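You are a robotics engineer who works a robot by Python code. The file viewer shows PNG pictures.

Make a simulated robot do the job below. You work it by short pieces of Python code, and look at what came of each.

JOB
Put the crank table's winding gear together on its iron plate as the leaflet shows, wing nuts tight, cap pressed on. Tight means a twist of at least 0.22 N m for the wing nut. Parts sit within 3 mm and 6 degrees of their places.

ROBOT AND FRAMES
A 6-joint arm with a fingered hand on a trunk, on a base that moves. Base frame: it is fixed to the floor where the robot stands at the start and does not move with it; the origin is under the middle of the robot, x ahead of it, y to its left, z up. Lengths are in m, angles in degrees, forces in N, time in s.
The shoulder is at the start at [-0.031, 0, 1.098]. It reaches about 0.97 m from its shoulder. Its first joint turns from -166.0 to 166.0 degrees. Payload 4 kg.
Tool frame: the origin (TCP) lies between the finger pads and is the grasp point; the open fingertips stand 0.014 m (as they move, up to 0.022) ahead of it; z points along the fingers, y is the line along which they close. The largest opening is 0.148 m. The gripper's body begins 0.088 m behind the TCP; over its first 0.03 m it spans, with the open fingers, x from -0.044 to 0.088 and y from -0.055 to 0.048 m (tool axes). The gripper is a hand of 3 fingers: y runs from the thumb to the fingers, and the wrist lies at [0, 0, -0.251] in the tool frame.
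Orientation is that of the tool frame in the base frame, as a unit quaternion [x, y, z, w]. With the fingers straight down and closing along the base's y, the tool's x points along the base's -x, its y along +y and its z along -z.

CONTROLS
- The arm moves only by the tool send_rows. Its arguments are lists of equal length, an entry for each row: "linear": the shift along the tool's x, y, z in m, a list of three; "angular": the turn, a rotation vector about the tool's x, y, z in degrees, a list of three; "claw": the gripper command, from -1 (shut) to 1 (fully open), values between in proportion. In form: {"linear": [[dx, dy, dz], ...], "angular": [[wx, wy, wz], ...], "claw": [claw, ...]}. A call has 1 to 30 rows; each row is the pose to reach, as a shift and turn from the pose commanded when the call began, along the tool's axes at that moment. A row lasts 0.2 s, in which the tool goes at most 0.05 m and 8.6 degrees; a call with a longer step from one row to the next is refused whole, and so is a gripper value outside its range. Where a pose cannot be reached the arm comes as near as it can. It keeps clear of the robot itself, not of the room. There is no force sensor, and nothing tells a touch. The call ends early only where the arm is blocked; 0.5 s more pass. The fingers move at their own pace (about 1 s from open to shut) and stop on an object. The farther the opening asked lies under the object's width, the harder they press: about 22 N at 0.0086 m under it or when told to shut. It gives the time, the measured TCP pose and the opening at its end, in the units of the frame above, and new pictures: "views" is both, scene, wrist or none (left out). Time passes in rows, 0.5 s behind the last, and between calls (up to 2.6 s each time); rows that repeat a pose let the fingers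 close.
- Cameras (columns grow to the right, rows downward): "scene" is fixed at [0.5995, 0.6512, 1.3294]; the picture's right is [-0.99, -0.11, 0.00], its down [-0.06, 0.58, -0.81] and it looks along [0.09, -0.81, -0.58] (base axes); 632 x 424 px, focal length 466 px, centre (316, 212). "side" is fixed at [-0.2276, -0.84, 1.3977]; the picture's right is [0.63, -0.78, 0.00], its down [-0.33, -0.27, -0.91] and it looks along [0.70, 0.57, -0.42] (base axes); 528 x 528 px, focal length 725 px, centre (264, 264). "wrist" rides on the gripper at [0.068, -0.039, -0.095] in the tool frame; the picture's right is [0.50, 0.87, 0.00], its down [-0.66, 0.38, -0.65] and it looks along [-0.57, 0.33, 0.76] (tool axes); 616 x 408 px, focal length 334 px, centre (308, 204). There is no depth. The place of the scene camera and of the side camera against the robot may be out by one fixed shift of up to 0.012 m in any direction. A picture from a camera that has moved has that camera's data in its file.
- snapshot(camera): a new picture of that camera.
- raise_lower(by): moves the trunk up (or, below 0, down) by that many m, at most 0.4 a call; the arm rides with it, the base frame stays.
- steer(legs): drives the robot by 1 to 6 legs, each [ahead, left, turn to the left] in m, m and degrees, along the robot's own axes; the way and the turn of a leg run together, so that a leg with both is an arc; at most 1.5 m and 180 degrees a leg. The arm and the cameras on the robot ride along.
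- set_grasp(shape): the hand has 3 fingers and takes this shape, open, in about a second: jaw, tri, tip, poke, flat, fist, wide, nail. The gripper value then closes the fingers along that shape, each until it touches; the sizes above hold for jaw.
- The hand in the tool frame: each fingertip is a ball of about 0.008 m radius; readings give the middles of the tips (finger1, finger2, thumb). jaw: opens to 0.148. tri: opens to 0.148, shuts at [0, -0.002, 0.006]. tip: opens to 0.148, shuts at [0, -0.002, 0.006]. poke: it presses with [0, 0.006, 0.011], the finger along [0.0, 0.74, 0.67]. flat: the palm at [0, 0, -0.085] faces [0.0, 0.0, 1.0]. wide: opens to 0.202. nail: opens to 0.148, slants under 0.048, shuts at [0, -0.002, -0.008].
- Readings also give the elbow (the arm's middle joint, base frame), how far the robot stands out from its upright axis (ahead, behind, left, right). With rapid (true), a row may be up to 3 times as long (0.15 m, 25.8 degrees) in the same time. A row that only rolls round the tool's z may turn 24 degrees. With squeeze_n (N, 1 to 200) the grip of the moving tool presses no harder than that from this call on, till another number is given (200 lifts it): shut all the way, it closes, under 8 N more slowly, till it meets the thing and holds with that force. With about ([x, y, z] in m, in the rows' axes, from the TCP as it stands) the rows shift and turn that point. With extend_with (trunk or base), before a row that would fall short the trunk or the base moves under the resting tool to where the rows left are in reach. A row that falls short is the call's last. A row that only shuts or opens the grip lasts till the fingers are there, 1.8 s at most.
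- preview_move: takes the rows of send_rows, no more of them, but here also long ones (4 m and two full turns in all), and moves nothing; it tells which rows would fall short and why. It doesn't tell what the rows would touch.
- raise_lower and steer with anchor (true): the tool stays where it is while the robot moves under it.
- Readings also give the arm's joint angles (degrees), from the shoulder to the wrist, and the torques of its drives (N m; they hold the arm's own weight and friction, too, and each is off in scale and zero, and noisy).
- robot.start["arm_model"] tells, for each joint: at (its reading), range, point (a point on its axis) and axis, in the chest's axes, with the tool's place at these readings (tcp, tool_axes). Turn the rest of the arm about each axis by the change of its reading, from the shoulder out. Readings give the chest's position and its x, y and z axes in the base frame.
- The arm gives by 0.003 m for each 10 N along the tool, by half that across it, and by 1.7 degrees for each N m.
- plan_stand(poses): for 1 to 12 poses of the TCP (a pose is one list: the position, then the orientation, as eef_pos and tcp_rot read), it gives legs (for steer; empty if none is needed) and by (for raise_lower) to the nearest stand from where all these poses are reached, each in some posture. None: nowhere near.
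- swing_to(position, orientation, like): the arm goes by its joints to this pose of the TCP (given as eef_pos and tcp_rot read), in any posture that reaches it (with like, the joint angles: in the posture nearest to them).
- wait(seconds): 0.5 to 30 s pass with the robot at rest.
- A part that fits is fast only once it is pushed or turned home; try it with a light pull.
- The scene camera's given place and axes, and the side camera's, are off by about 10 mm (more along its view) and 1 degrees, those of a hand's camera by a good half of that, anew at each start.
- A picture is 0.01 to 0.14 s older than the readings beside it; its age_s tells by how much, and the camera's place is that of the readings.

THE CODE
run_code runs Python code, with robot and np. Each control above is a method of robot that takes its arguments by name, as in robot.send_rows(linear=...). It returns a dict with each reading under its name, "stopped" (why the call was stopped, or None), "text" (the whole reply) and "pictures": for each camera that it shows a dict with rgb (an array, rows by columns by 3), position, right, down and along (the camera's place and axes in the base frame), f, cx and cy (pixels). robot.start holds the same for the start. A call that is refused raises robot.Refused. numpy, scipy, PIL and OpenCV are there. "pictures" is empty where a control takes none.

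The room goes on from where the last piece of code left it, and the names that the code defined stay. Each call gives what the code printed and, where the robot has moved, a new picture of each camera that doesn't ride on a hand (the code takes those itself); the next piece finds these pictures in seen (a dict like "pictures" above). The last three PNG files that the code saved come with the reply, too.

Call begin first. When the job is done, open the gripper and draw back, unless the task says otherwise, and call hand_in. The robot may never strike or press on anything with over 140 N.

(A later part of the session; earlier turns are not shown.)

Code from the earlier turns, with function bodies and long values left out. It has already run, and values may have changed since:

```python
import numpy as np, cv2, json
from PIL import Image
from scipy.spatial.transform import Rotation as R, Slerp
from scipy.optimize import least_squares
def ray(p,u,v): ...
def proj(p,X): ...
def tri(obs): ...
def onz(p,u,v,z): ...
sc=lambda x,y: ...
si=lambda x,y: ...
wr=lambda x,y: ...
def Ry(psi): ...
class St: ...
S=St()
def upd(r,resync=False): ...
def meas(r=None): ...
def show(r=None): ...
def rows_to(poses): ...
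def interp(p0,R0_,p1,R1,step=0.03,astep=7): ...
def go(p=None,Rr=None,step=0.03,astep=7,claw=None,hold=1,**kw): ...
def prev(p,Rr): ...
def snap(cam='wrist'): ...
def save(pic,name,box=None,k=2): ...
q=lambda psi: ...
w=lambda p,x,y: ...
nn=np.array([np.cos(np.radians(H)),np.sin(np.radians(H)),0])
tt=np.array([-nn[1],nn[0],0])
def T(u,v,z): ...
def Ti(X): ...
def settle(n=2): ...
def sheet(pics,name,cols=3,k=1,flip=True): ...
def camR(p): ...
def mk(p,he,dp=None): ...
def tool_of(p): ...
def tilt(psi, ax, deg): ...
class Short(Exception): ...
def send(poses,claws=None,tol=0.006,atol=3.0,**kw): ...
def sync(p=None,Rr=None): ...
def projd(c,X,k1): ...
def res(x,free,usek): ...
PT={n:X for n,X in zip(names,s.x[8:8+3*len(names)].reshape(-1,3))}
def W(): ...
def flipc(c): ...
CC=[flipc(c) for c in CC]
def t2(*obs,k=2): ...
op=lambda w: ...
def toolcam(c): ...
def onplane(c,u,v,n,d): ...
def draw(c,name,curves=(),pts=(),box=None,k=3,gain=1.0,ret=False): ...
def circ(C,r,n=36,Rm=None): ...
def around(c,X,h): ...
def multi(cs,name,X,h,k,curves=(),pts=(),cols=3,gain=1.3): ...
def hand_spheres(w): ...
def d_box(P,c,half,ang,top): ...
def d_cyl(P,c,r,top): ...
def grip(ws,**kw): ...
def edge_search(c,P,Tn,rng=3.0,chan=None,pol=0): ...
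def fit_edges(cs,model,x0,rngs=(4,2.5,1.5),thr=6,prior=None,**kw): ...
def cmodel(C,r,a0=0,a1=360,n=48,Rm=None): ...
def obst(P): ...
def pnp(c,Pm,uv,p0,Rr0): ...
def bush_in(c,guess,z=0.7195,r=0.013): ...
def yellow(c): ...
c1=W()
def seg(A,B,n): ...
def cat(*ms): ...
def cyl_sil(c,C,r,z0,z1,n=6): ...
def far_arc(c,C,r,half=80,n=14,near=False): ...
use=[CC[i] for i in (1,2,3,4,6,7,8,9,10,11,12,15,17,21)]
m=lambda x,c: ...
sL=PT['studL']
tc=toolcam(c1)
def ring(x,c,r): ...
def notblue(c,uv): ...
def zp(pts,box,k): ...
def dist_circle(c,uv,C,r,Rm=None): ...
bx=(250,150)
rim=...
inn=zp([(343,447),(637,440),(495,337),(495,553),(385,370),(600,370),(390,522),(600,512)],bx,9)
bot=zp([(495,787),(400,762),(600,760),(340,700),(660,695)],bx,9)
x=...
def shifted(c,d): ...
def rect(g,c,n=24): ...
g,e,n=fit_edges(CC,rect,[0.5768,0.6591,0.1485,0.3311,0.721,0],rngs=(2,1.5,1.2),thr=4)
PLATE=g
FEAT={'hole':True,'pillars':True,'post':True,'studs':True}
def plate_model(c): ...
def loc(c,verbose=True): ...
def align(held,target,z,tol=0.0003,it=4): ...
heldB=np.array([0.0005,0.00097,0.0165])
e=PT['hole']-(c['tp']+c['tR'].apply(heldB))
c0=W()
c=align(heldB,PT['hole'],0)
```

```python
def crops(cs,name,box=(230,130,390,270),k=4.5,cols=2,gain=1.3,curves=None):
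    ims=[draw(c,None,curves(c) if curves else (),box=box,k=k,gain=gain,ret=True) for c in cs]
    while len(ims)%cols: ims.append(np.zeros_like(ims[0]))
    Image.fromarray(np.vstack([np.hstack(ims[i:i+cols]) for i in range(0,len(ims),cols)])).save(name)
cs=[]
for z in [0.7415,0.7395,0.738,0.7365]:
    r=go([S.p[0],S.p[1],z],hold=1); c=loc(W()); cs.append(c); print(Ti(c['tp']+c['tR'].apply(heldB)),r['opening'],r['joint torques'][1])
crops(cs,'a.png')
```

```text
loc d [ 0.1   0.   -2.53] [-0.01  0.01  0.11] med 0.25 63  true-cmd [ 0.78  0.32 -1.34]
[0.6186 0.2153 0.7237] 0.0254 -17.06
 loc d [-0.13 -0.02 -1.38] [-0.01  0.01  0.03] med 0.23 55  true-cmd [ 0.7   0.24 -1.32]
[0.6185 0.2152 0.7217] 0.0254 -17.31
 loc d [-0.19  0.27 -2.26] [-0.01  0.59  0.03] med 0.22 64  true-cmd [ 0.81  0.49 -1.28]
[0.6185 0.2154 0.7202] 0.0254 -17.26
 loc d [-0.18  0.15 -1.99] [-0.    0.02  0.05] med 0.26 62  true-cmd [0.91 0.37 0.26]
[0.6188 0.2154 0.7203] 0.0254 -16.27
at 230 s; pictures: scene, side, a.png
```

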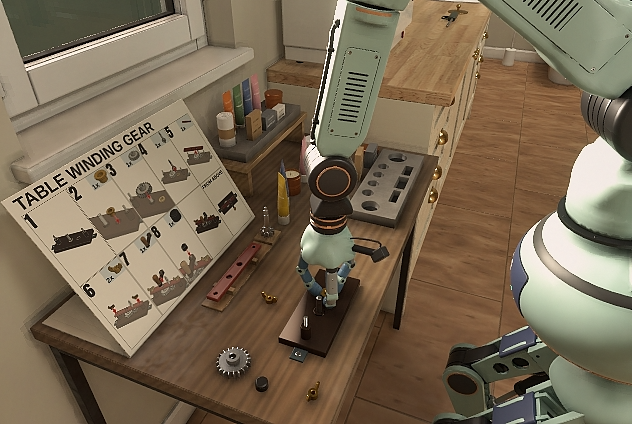

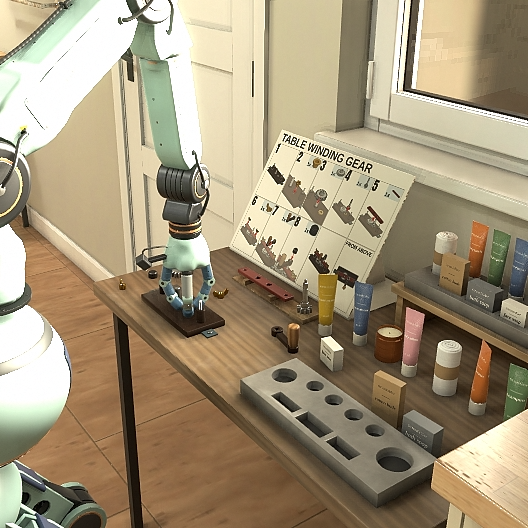

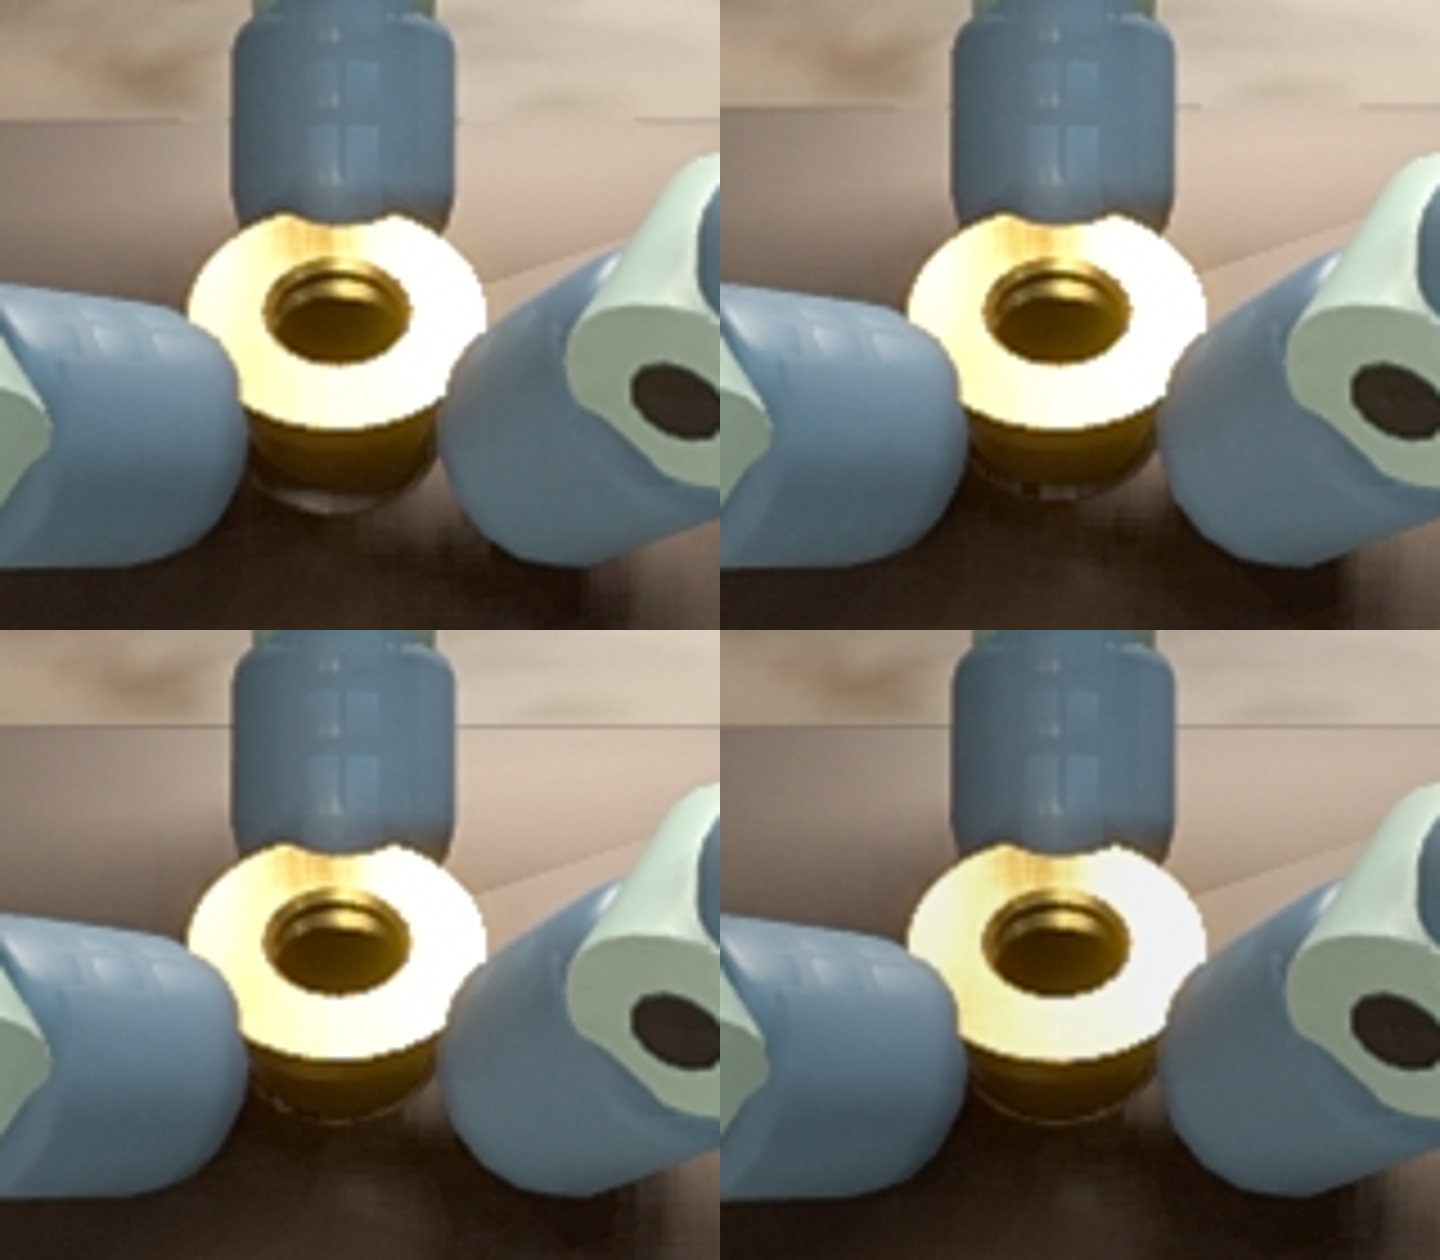

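```python
go([S.p[0],S.p[1],0.7378],hold=1)
r=grip([0.015,0.022,0.027,0.031,0.035,0.035]); c0=loc(W()); print(r['opening'])
go([S.p[0],S.p[1],0.765],step=0.006,hold=2); c1=loc(W())
crops([c0,c1],'a.png',box=(230,130,390,310),curves=lambda c:[circ(PT['hole']+[0,0,0.003],0.0122)])
```

```text
loc d [-0.13  0.05 -2.51] [-0.01  0.35  0.04] med 0.2 68  true-cmd [ 0.96  0.25 -1.37]
0.0343
 loc d [ 0.09 -0.42 -0.83] [ 0.01  0.01 -0.  ] med 0.2 82  true-cmd [0.34 1.06 0.3 ]
at 234 s; pictures: scene, side, a.png
```

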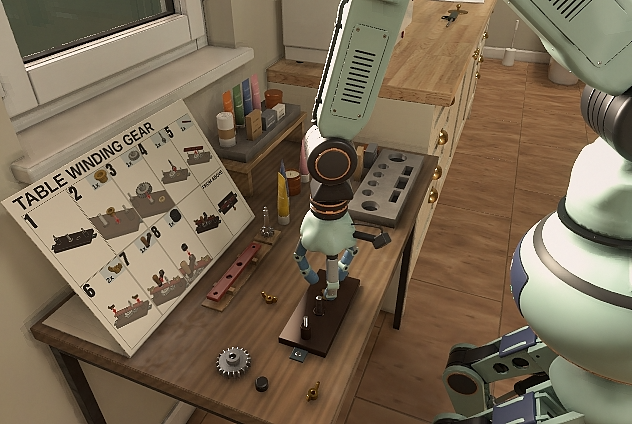

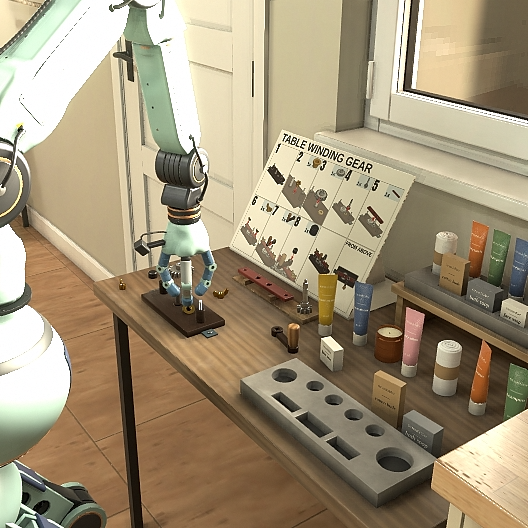

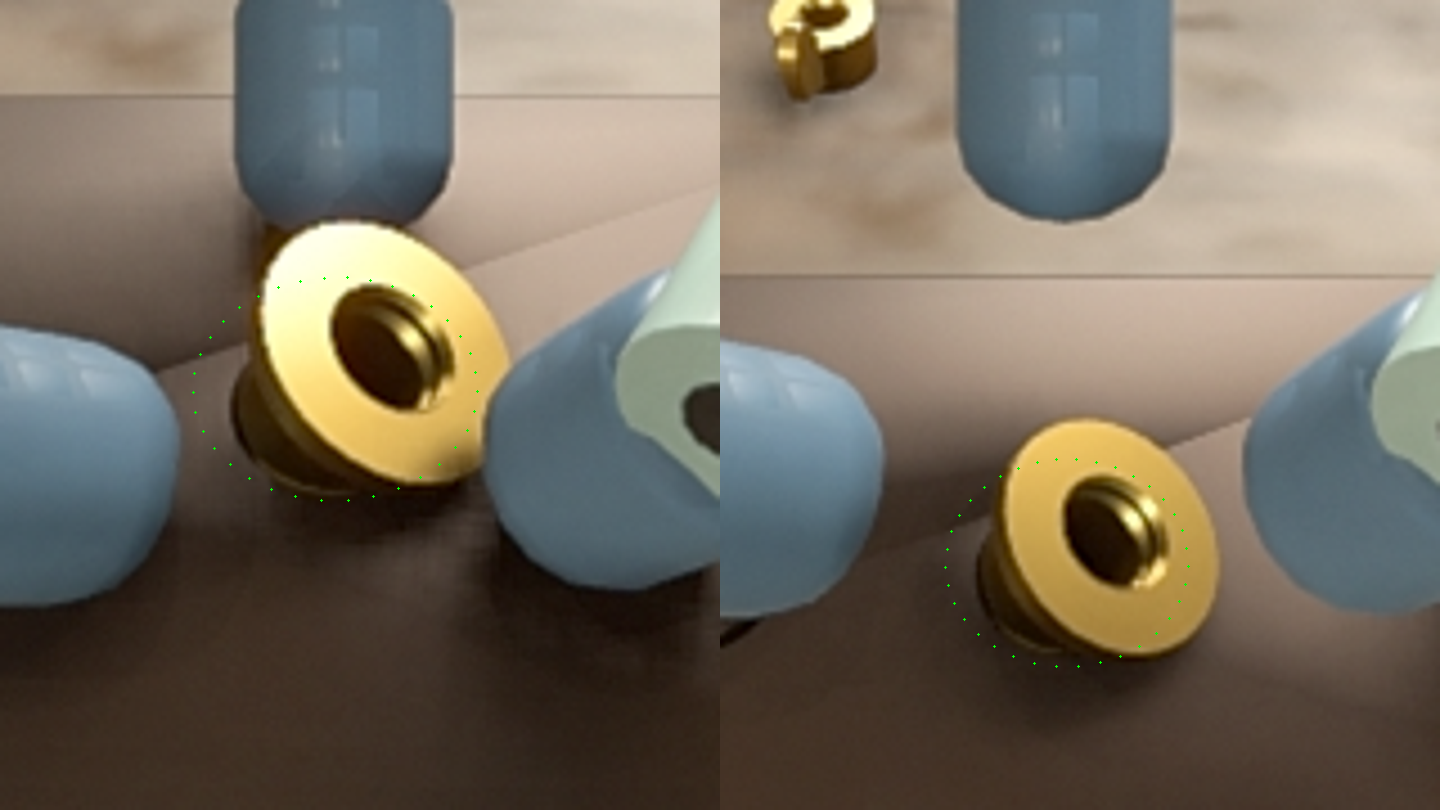

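```python
go([S.p[0],S.p[1],0.79],step=0.01,claw=op(0.07)); go(T(0.60,0.2154,0.79),hold=2); c2=loc(W())
go(T(0.6184,0.235,0.79),-135.5,astep=8,hold=2); c3=loc(W())
go(T(0.635,0.2154,0.79),-225.5,astep=8,hold=2); c4=loc(W()); show()
multi([c1,c2,c3,c4],'a.png',PT['hole']+[0,0,0.006],45,7,[circ(PT['hole'],0.009)],cols=2,gain=1.6)
```

```text
loc d [-0.47 -1.6  -0.64] [0.   0.02 0.07] med 0.34 96  true-cmd [ 0.56  0.37 -0.47]
 loc d [ 0.71 -0.53 -1.28] [-0.01 -0.01  0.  ] med 0.19 77  true-cmd [0.08 0.87 0.32]
 loc d [ 0.71 -0.22 -0.85] [ 0.   -0.01  0.01] med 0.16 99  true-cmd [0.07 2.11 0.53]
t 241.4 pos [0.6693 0.0395 0.7915] err mm [-0.2  1.6  1.5] rot err [ 0.11 -0.04 -0.15] open 0.0705 stopped None
  q [-17.0, 32.6, 0.0, 119.8, -7.3, 19.2, 143.8] tau [-1.41, -16.82, 1.81, -2.3, -0.22, -0.17, 0.08]
at 241 s; pictures: scene, side, a.png
```

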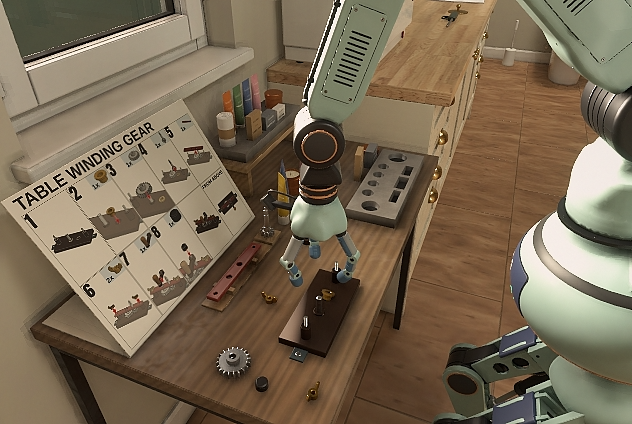

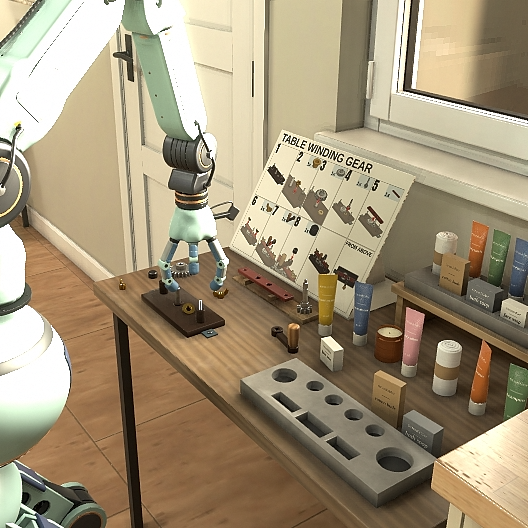

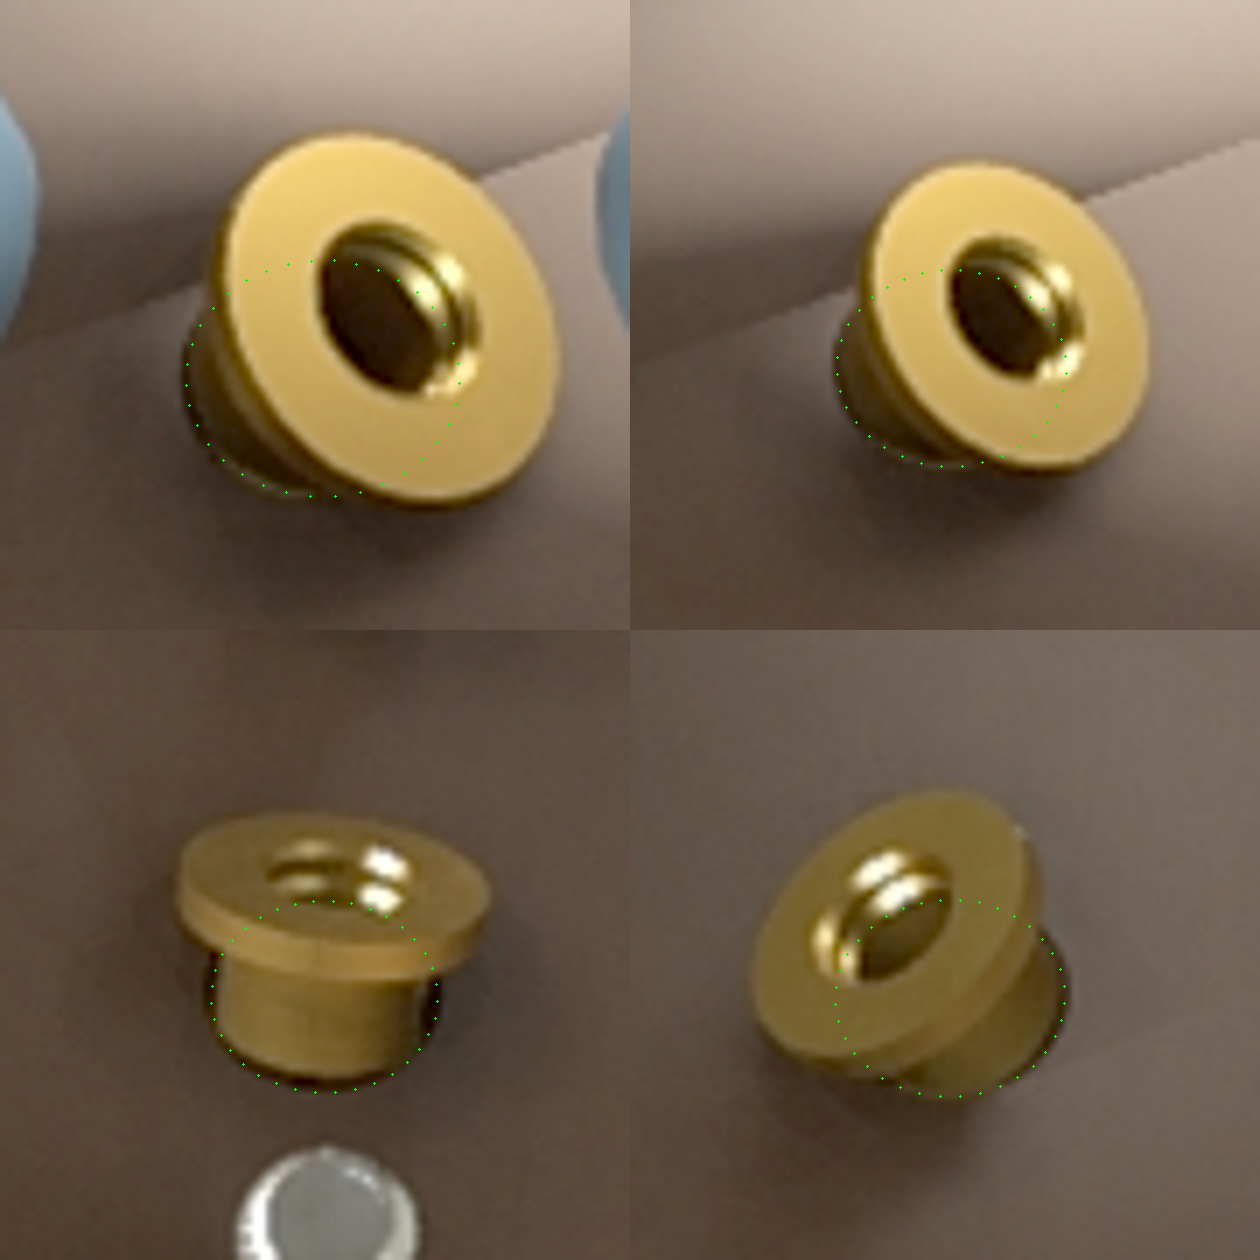

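```python
cs=[c1,c2,c3,c4]
def bm(x,c):
    Rm=R.from_rotvec([x[3],x[4],0]); return cat(cmodel(x[:3],x[5],Rm=Rm,n=48),cmodel(x[:3],x[6],Rm=Rm,n=24))
x0=[*(PT['hole']-tt*0.005-nn*0.001+[0,0,0.009]),*(nn*np.radians(30))[:2],0.012,0.006]
x,e,n=fit_edges(cs,bm,x0,rngs=(5,3,2,1.5),thr=5); Rm=R.from_rotvec([x[3],x[4],0])
print((Ti(x[:3])-Ti(PT['hole']))*1000,'axis',Ti(Rm.apply([0,0,1.])),np.degrees(Rm.magnitude()),x[5:],e,n)
multi(cs,'a.png',PT['hole']+[0,0,0.006],45,7,[circ(x[:3],x[5],36,Rm),circ(x[:3]-Rm.apply([0,0,0.003]),x[5],36,Rm),circ(x[:3]-Rm.apply([0,0,0.013]),0.0076,36,Rm)],cols=2,gain=1.6)
BX=x
```

```text
[-1.0198 -4.8024  9.3251] axis [-0.1116 -0.5025  0.8574] 30.977879965880565 [0.0121 0.0059] 0.17676148468353192 259
at 241 s; pictures: a.png
```

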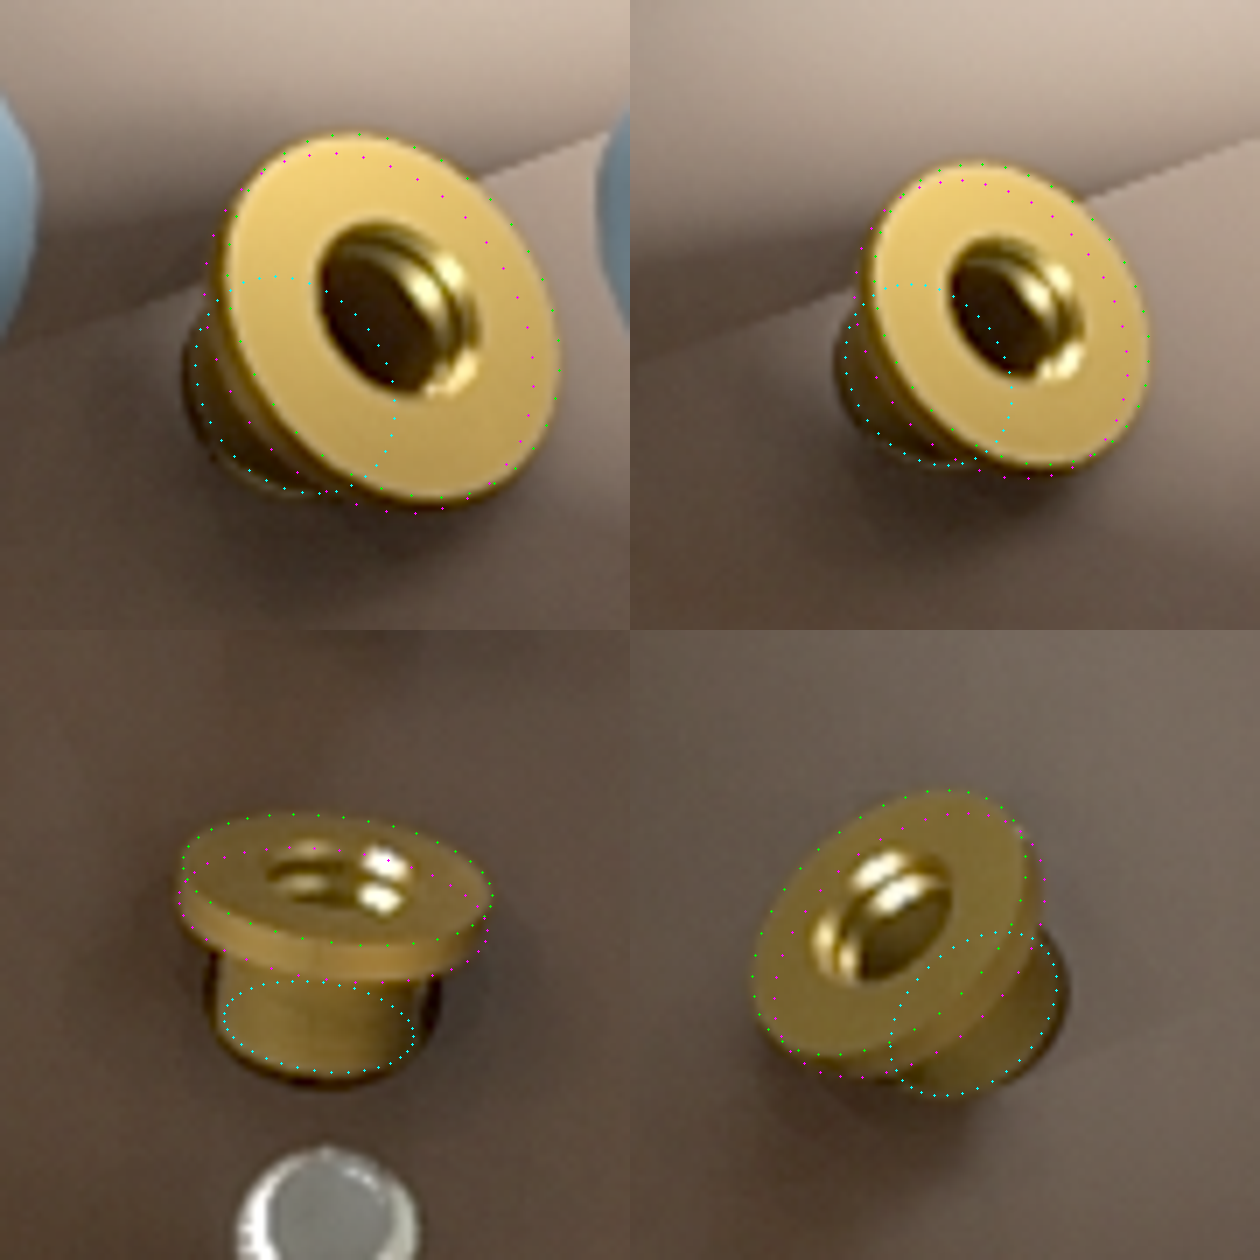

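```python
h0=PT['hole'].copy()
def rel(du,dv,dz): return h0+T(du,dv,dz)*1e-3
go(T(0.6184,0.2154,0.79),-105.5,astep=8,claw=-1,squeeze_n=15,hold=4); print(S.last['fingertips'],S.last['opening'])
go(rel(-1.5,-5.6,15+22),step=0.008,hold=2); c=loc(W()); off=c['tp']-c['cp']; off[2]=0
print((Ti(c['tp'])-Ti(h0))*1000)
cs=[c]
go(rel(-1,-4.8,15+16.5)-off,step=0.003,hold=2); c=loc(W()); cs.append(c); print((Ti(c['tp'])-Ti(h0))*1000)
crops(cs,'a.png',box=(220,120,400,300),k=4)
```

```text
[[0.0059, 0.0028, 0.0071], [-0.0058, 0.0034, 0.0067], [-0.0001, -0.0056, 0.0065]] 0.0
 loc d [ 0.03 -0.82 -1.98] [-0.01 -0.   -0.08] med 0.21 57  true-cmd [-0.09  0.47 -1.63]
[-1.5911 -5.1342 35.3676]
 loc d [-0.2  -0.27 -1.88] [ 0.   -0.   -0.09] med 0.18 55  true-cmd [ 1.06  0.86 -1.65]
[ 0.1462 -4.4011 29.8452]
at 248 s; pictures: scene, side, a.png
```

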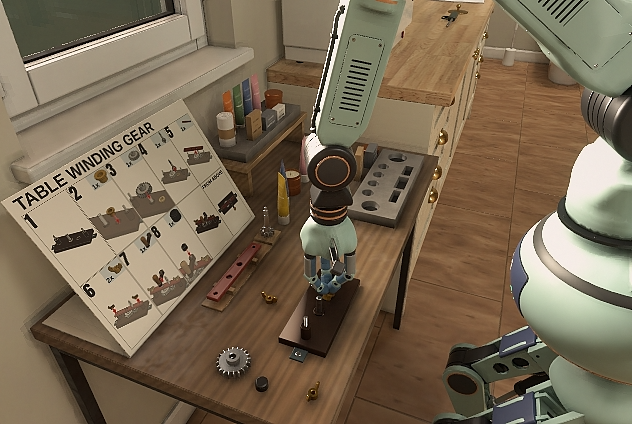

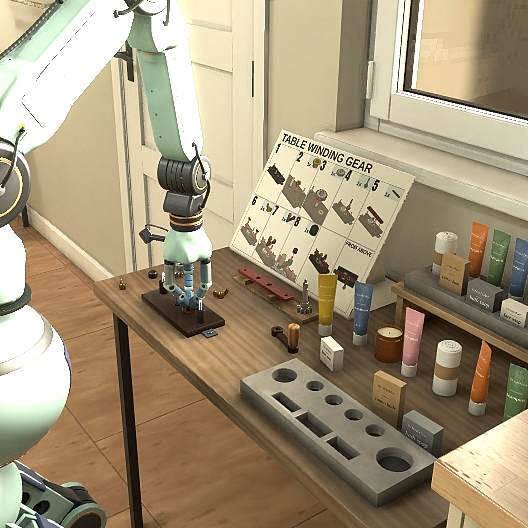

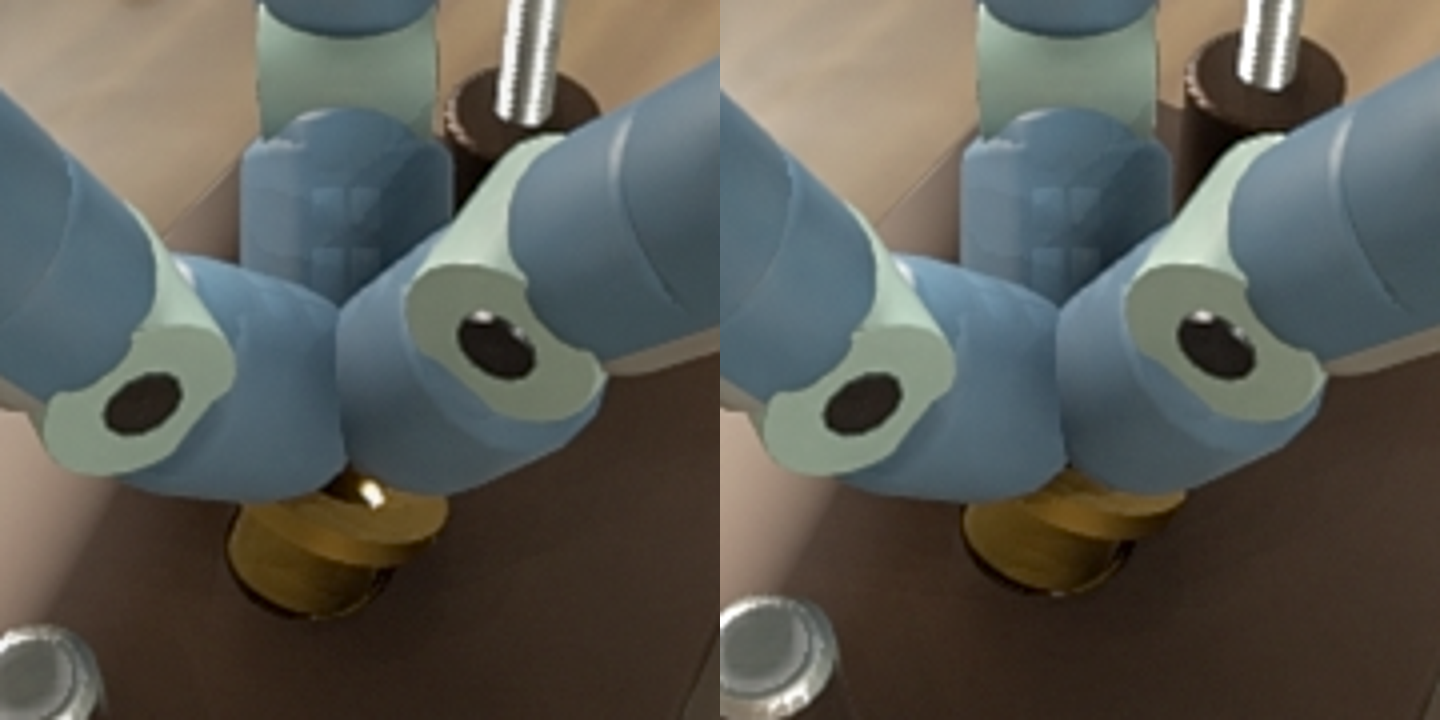

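```python
cs=[]
for d in [(0,1.0,-1.0),(0,1.5,-0.8),(0,1.5,-0.8),(0,1.0,-0.8)]:
    r=go(S.p+T(*d)*1e-3,hold=1); c=loc(W()); cs.append(c); print((Ti(c['tp'])-Ti(h0))*1000,r['joint torques'][1])
crops(cs,'a.png',box=(230,170,390,300),k=4.5,gain=1.6)
```

```text
loc d [-0.33 -1.   -1.88] [-0.    0.   -0.16] med 0.2 56  true-cmd [ 0.79  0.77 -1.62]
[-0.1176 -3.4934 28.8849] -17.0
 loc d [-0.47  0.55 -2.61] [ 0.01 -0.   -0.16] med 0.18 53  true-cmd [ 0.24  0.49 -1.25]
[-0.6726 -2.275  28.4452] -17.04
 loc d [ 0.25 -0.41 -2.36] [-0.   -0.01 -0.06] med 0.23 54  true-cmd [ 0.26  0.67 -0.88]
[-0.6503 -0.5982 28.0243] -16.65
 loc d [ 0.04 -0.8  -1.57] [-0.   -0.   -0.09] med 0.18 46  true-cmd [ 0.52 -0.25 -1.53]
[-0.3884 -0.5123 26.5678] -16.83
at 250 s; pictures: scene, side, a.png
```

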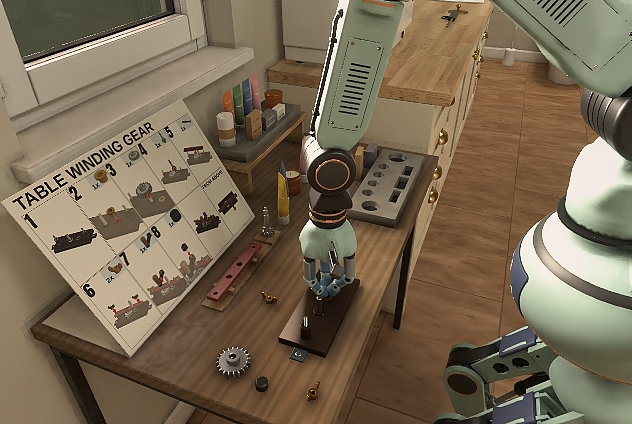

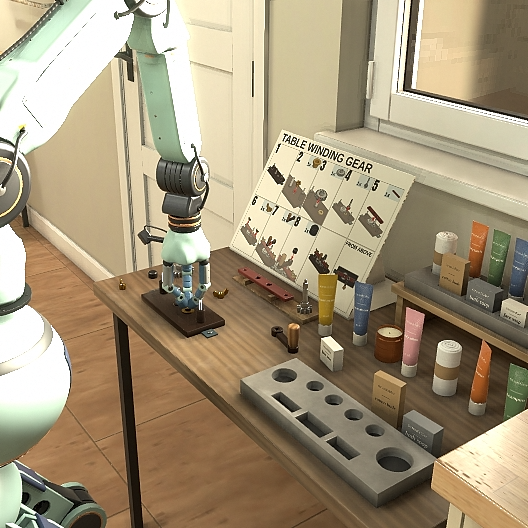

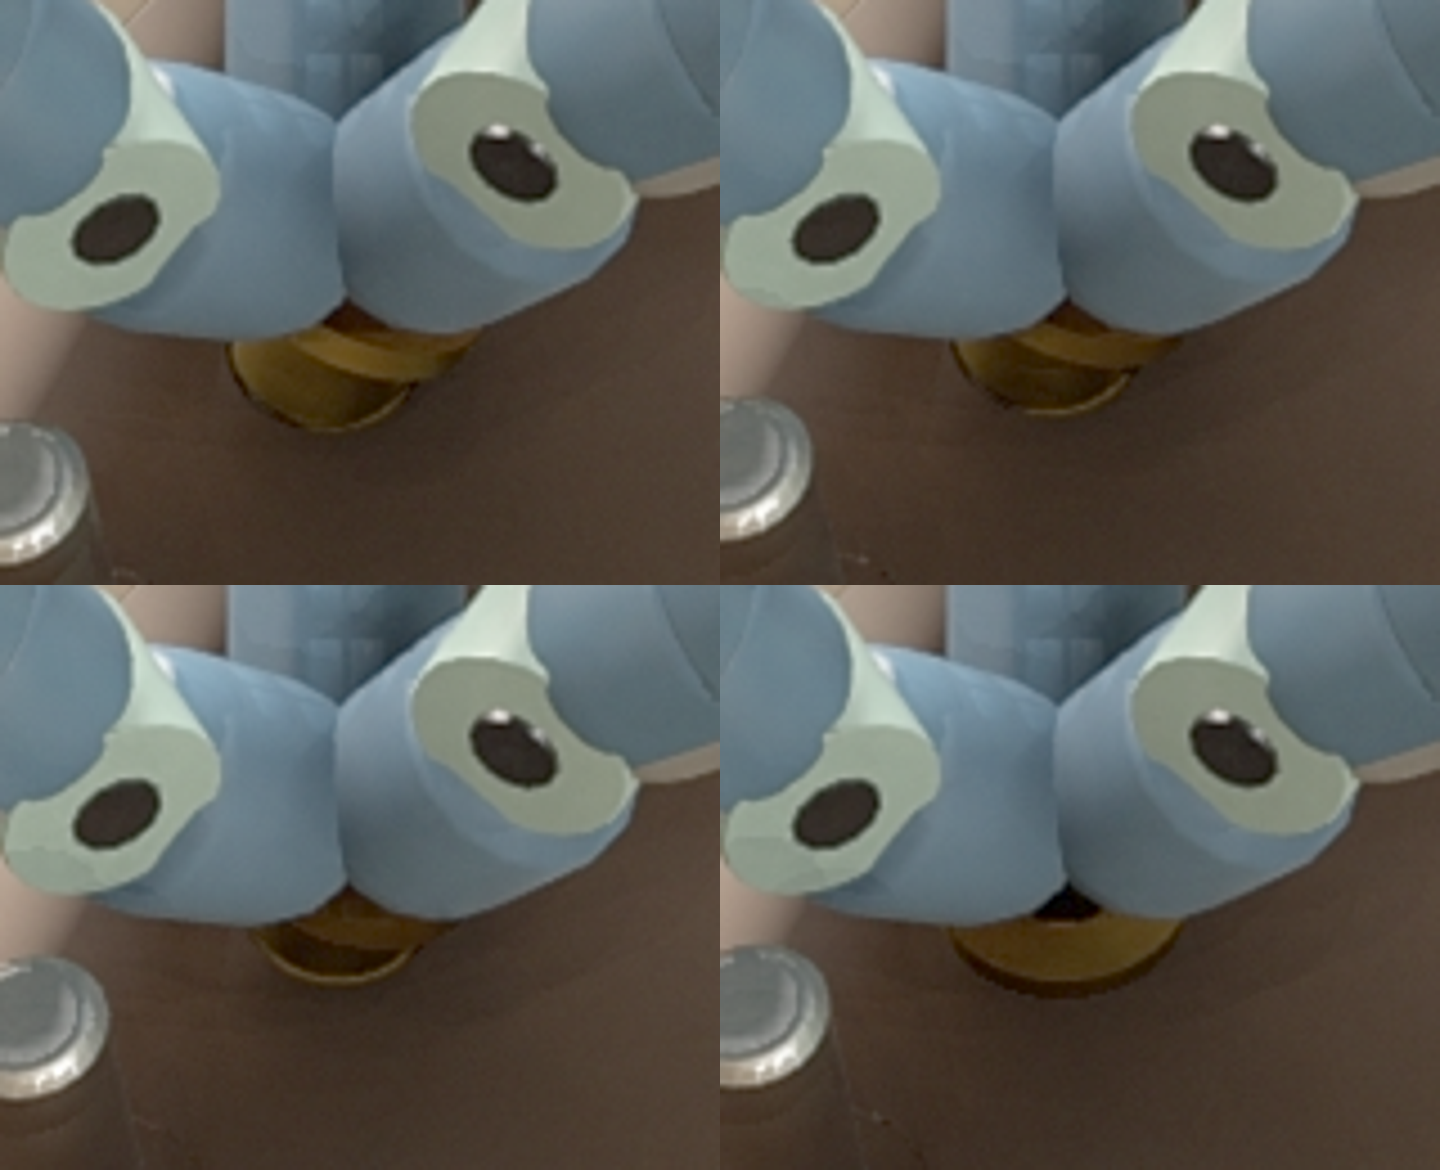

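```python
cs=[]
for dz in [24,22,20,18,16,14,12.5]:
    r=go([S.p[0],S.p[1],h0[2]+dz*1e-3],step=0.002,hold=1); c=W(); cs.append(c); print(dz,np.round((Ti(c['tp'])-Ti(h0))*1000,1),round((r['eef_pos'][2]-h0[2])*1000,1),r['joint torques'][1],r['opening'],np.array(r['fingertips'])[:,2])
go([S.p[0],S.p[1],0.745],step=0.004); go(T(0.61,0.2154,0.785),claw=op(0.06),hold=4); c1=loc(W())
go(T(0.6184,0.235,0.79),-135.5,astep=8,hold=2); c2=loc(W())
go(T(0.6184,0.2154,0.79),-45.5,astep=8,hold=2); c3=loc(W())
x,e,n=fit_edges([c1,c2,c3],bm,[*(h0+[0,0,0.003]),0,0,0.0121,0.0059],rngs=(3,2,1.5),thr=5); print((Ti(x[:3])-Ti(h0))*1000,np.degrees(x[3:5]),x[5:],e)
multi([c1,c2,c3],'a.png',h0,35,7,[circ(h0,0.0121),circ(x[:3],x[5])],gain=1.6)
```

```text
24 [-0.6  0.7 24.8] 24.2 -16.37 0.0 [0.0053 0.0067 0.0065]
22 [-0.8  0.8 20.6] 20.3 -17.12 0.0 [0.0053 0.0067 0.0065]
20 [-0.3  0.5 21.8] 20.6 -15.85 0.0 [0.0053 0.0067 0.0065]
18 [-0.1  0.5 21.6] 20.4 -14.57 0.0 [0.0053 0.0063 0.0065]
16 [-0.2  1.1 21.5] 20.2 -11.88 0.0 [0.0053 0.0063 0.0065]
14 [ 0.5  0.9 20.8] 19.4 -9.55 0.0 [0.0053 0.006  0.0065]
SHORT [0.6525 0.0423 0.7343] time_s: 254.7
eef_pos: [0.6535, 0.0419, 0.7411]
tcp_rot: [0.797, 0.604, 0.001, 0.0]
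opening: 0.0
shape: jaw
fingertips: [[0.004, 0.0034, 0.0053], [-0.0045, 0.002, 0.0065], [-0.0001, -0.0056, 0.0065]]
joint angles: [-17.4, 39.1, 0.0, 120.9, -13.1, 11.8, 30.1]
joint torques: [1.12, -7.59, 2.26, 0.91, -0.34, -0.1, 0.17]
elbow: [0.546, 0.0254, 1.323]
joints allow a turn about the tool's z of: [140.0, -200.0]
trunk travel left (down, up): [-0.25, 0.067]
robot x, y, heading: [0.2788, 0.0186, -15.4]
stands out: [0.414, 0.293, 0.357, 0.26]
chest position: [0.2153, 0.0336, 1.1037]
chest axes: [[0.9524, -0.2637, -0.1531], [0.2669, 0.9637, 0.0002], [0.1475, -0.0411, 0.9882]]
Traceback (most recent call last):
  File "code53", line 4, in <module>
    r=go([S.p[0],S.p[1],h0[2]+dz*1e-3],step=0.002,hold=1); c=W(); cs.append(c); print(dz,np.round((Ti(c['tp'])-Ti(h0))*1000,1),round((r['eef_pos'][2]-h0[2])*1000,1),r['joint torques'][1],r['opening'],np.array(r['fingertips'])[:,2])
  File "code4", line 52, in go
    return send(poses,[c]*len(poses),**kw)
  File "code14", line 19, in send
    print('SHORT',S.p,r['text']); upd(r,True); raise Short()
                                               ^^^^^^^^^^^^^
Short
at 255 s; pictures: scene, side
```

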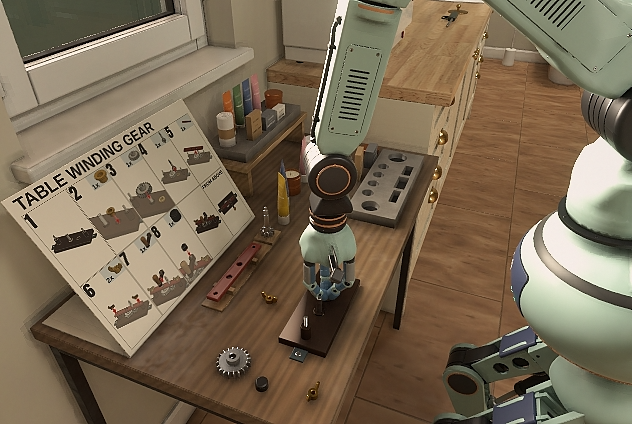

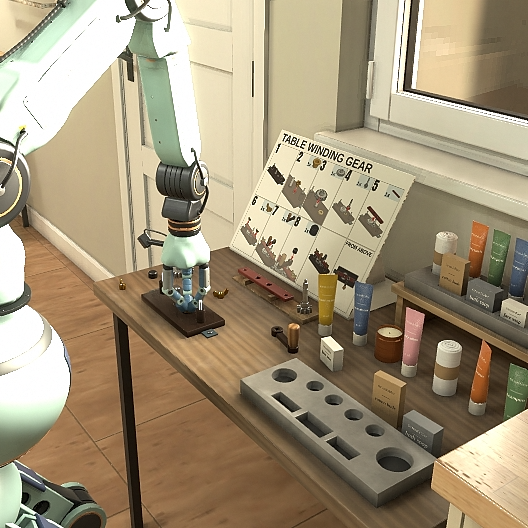

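```python
S.p=np.array([*cs[-1]['cp'][:2],h0[2]+0.0125]); S.R=cs[-1]['cR']
go([S.p[0],S.p[1],0.75],step=0.004); show(); go(T(0.61,0.2154,0.785),claw=op(0.06),hold=4); c1=loc(W())
go(T(0.6184,0.235,0.79),-135.5,astep=8,hold=2); c2=loc(W())
go(T(0.6184,0.2154,0.79),-45.5,astep=8,hold=2); c3=loc(W())
x,e,n=fit_edges([c1,c2,c3],bm,[*(h0+[0,0,0.003]),0,0,0.0121,0.0059],rngs=(3,2,1.5),thr=5); print((Ti(x[:3])-Ti(h0))*1000,np.degrees(x[3:5]),x[5:],e)
multi([c1,c2,c3],'a.png',h0,35,7,[circ(h0,0.0121),circ(x[:3],x[5])],gain=1.6)
```

```text
t 256.0 pos [0.6529 0.0409 0.7511] err mm [ 0.4 -1.4  1.1] rot err [ 0.07 -0.09 -0.19] open 0.0 stopped None
  q [-17.3, 37.6, 0.0, 121.7, -12.4, 12.5, 29.3] tau [-0.43, -17.44, 1.99, -0.52, -0.1, -0.07, 0.15]
 loc d [ 1.45 -0.25 -0.62] [0.01 1.5  0.01] med 0.24 54  true-cmd [ 1.56 -0.27 -0.62]
 loc d [-0.38 -1.4  -2.05] [0.01 0.01 0.03] med 0.36 73  true-cmd [-0.63 -0.87 -1.11]
 loc d [-0.25 -1.5  -0.02] [ 0.01 -0.   -0.  ] med 0.22 68  true-cmd [ 1.02 -0.04  0.11]
[-0.359  -0.4995  4.1465] [-0.162  -0.7361] [0.0121 0.0054] 0.4095084003564369
at 261 s; pictures: scene, side, a.png
```

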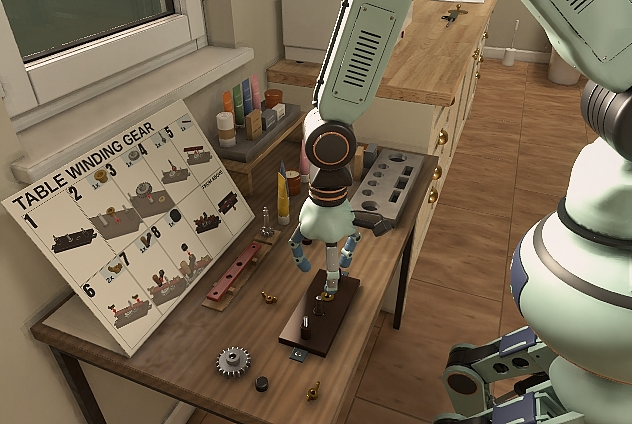

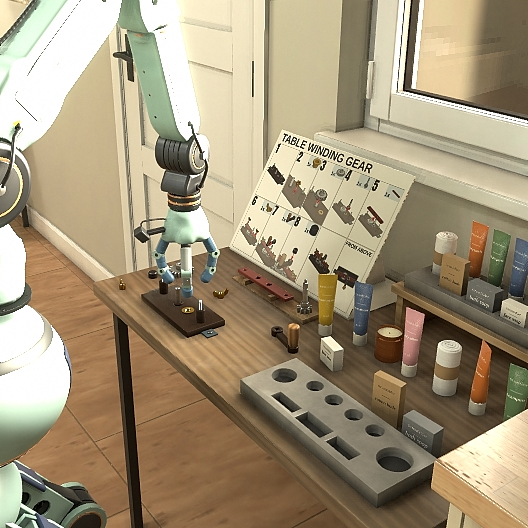

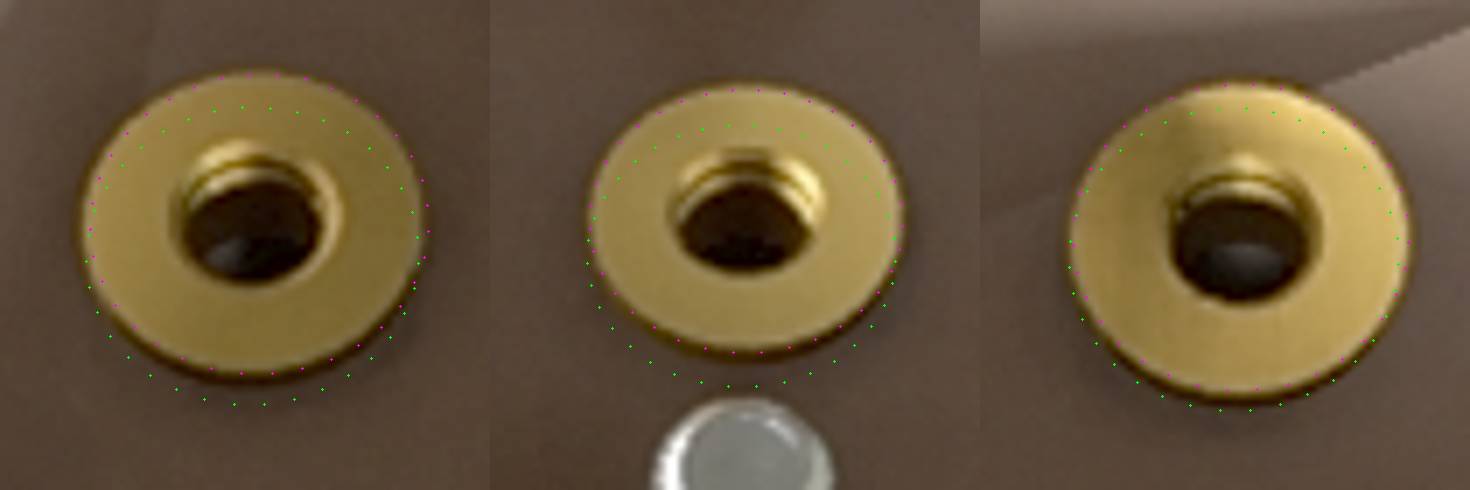

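```python
FEAT['hole']=False
cs=[loc(c) for c in (c1,c2,c3)]
x,e,n=fit_edges(cs,bm,[*(h0+[0,0,0.004]),0,0,0.0121,0.0059],rngs=(3,2,1.5),thr=5); print((Ti(x[:3])-Ti(h0))*1000,np.degrees(x[3:5]),x[5:],e)
go(T(0.66,0.2154,0.80),-135.5,astep=8); go(T(0.66,0.2154,0.80),-225.5,astep=8)
print(prev(T(0.65,0.2154,0.775),tilt(-225.5,'p',-30)))
go(T(0.65,0.2154,0.78),tilt(-225.5,'p',-30),astep=6,hold=3); c4=loc(W()); show()
draw(c4,'a.png',[plate_model(c4)[0]],k=2,gain=1.4)
draw(c4,'b.png',[circ(h0,0.0121),circ(h0+[0,0,0.003],0.0121)],box=around(c4,h0,50),k=10,gain=1.8)
```

```text
loc d [ 0.    0.04 -0.07] [ 0.01 -0.   -0.  ] med 0.15 50  true-cmd [ 1.56 -0.23 -0.69]
 loc d [-0.02  0.32  0.  ] [0.   0.01 0.03] med 0.29 61  true-cmd [-0.65 -0.55 -1.1 ]
 loc d [-0.   -0.03 -0.  ] [ 0.01 -0.   -0.  ] med 0.19 63  true-cmd [ 1.02 -0.07  0.11]
[-0.3081 -0.4807  3.9079] [ 0.0022 -0.3701] [0.0121 0.0054] 0.2945114164986632
every row is in reach
fingertips at the last pose, as now bent (base frame): [[0.688, -0.001, 0.76], [0.649, 0.044, 0.789], [0.706, 0.062, 0.76]]
 loc d [ 0.87 -0.05 -0.66] [-0.02 -0.01  0.01] med 0.19 69  true-cmd [ 1.15  2.31 -0.56]
t 268.8 pos [0.6848 0.0349 0.7803] err mm [0.9 1.  0.3] rot err [ 0.18 -0.3  -0.11] open 0.0595 stopped None
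  q [-12.7, 49.3, 0.0, 88.6, 5.2, 62.7, 129.5] tau [-0.69, -21.61, 2.21, -2.53, -0.14, 0.27, 0.1]
at 269 s; pictures: scene, side, a.png, b.png
```

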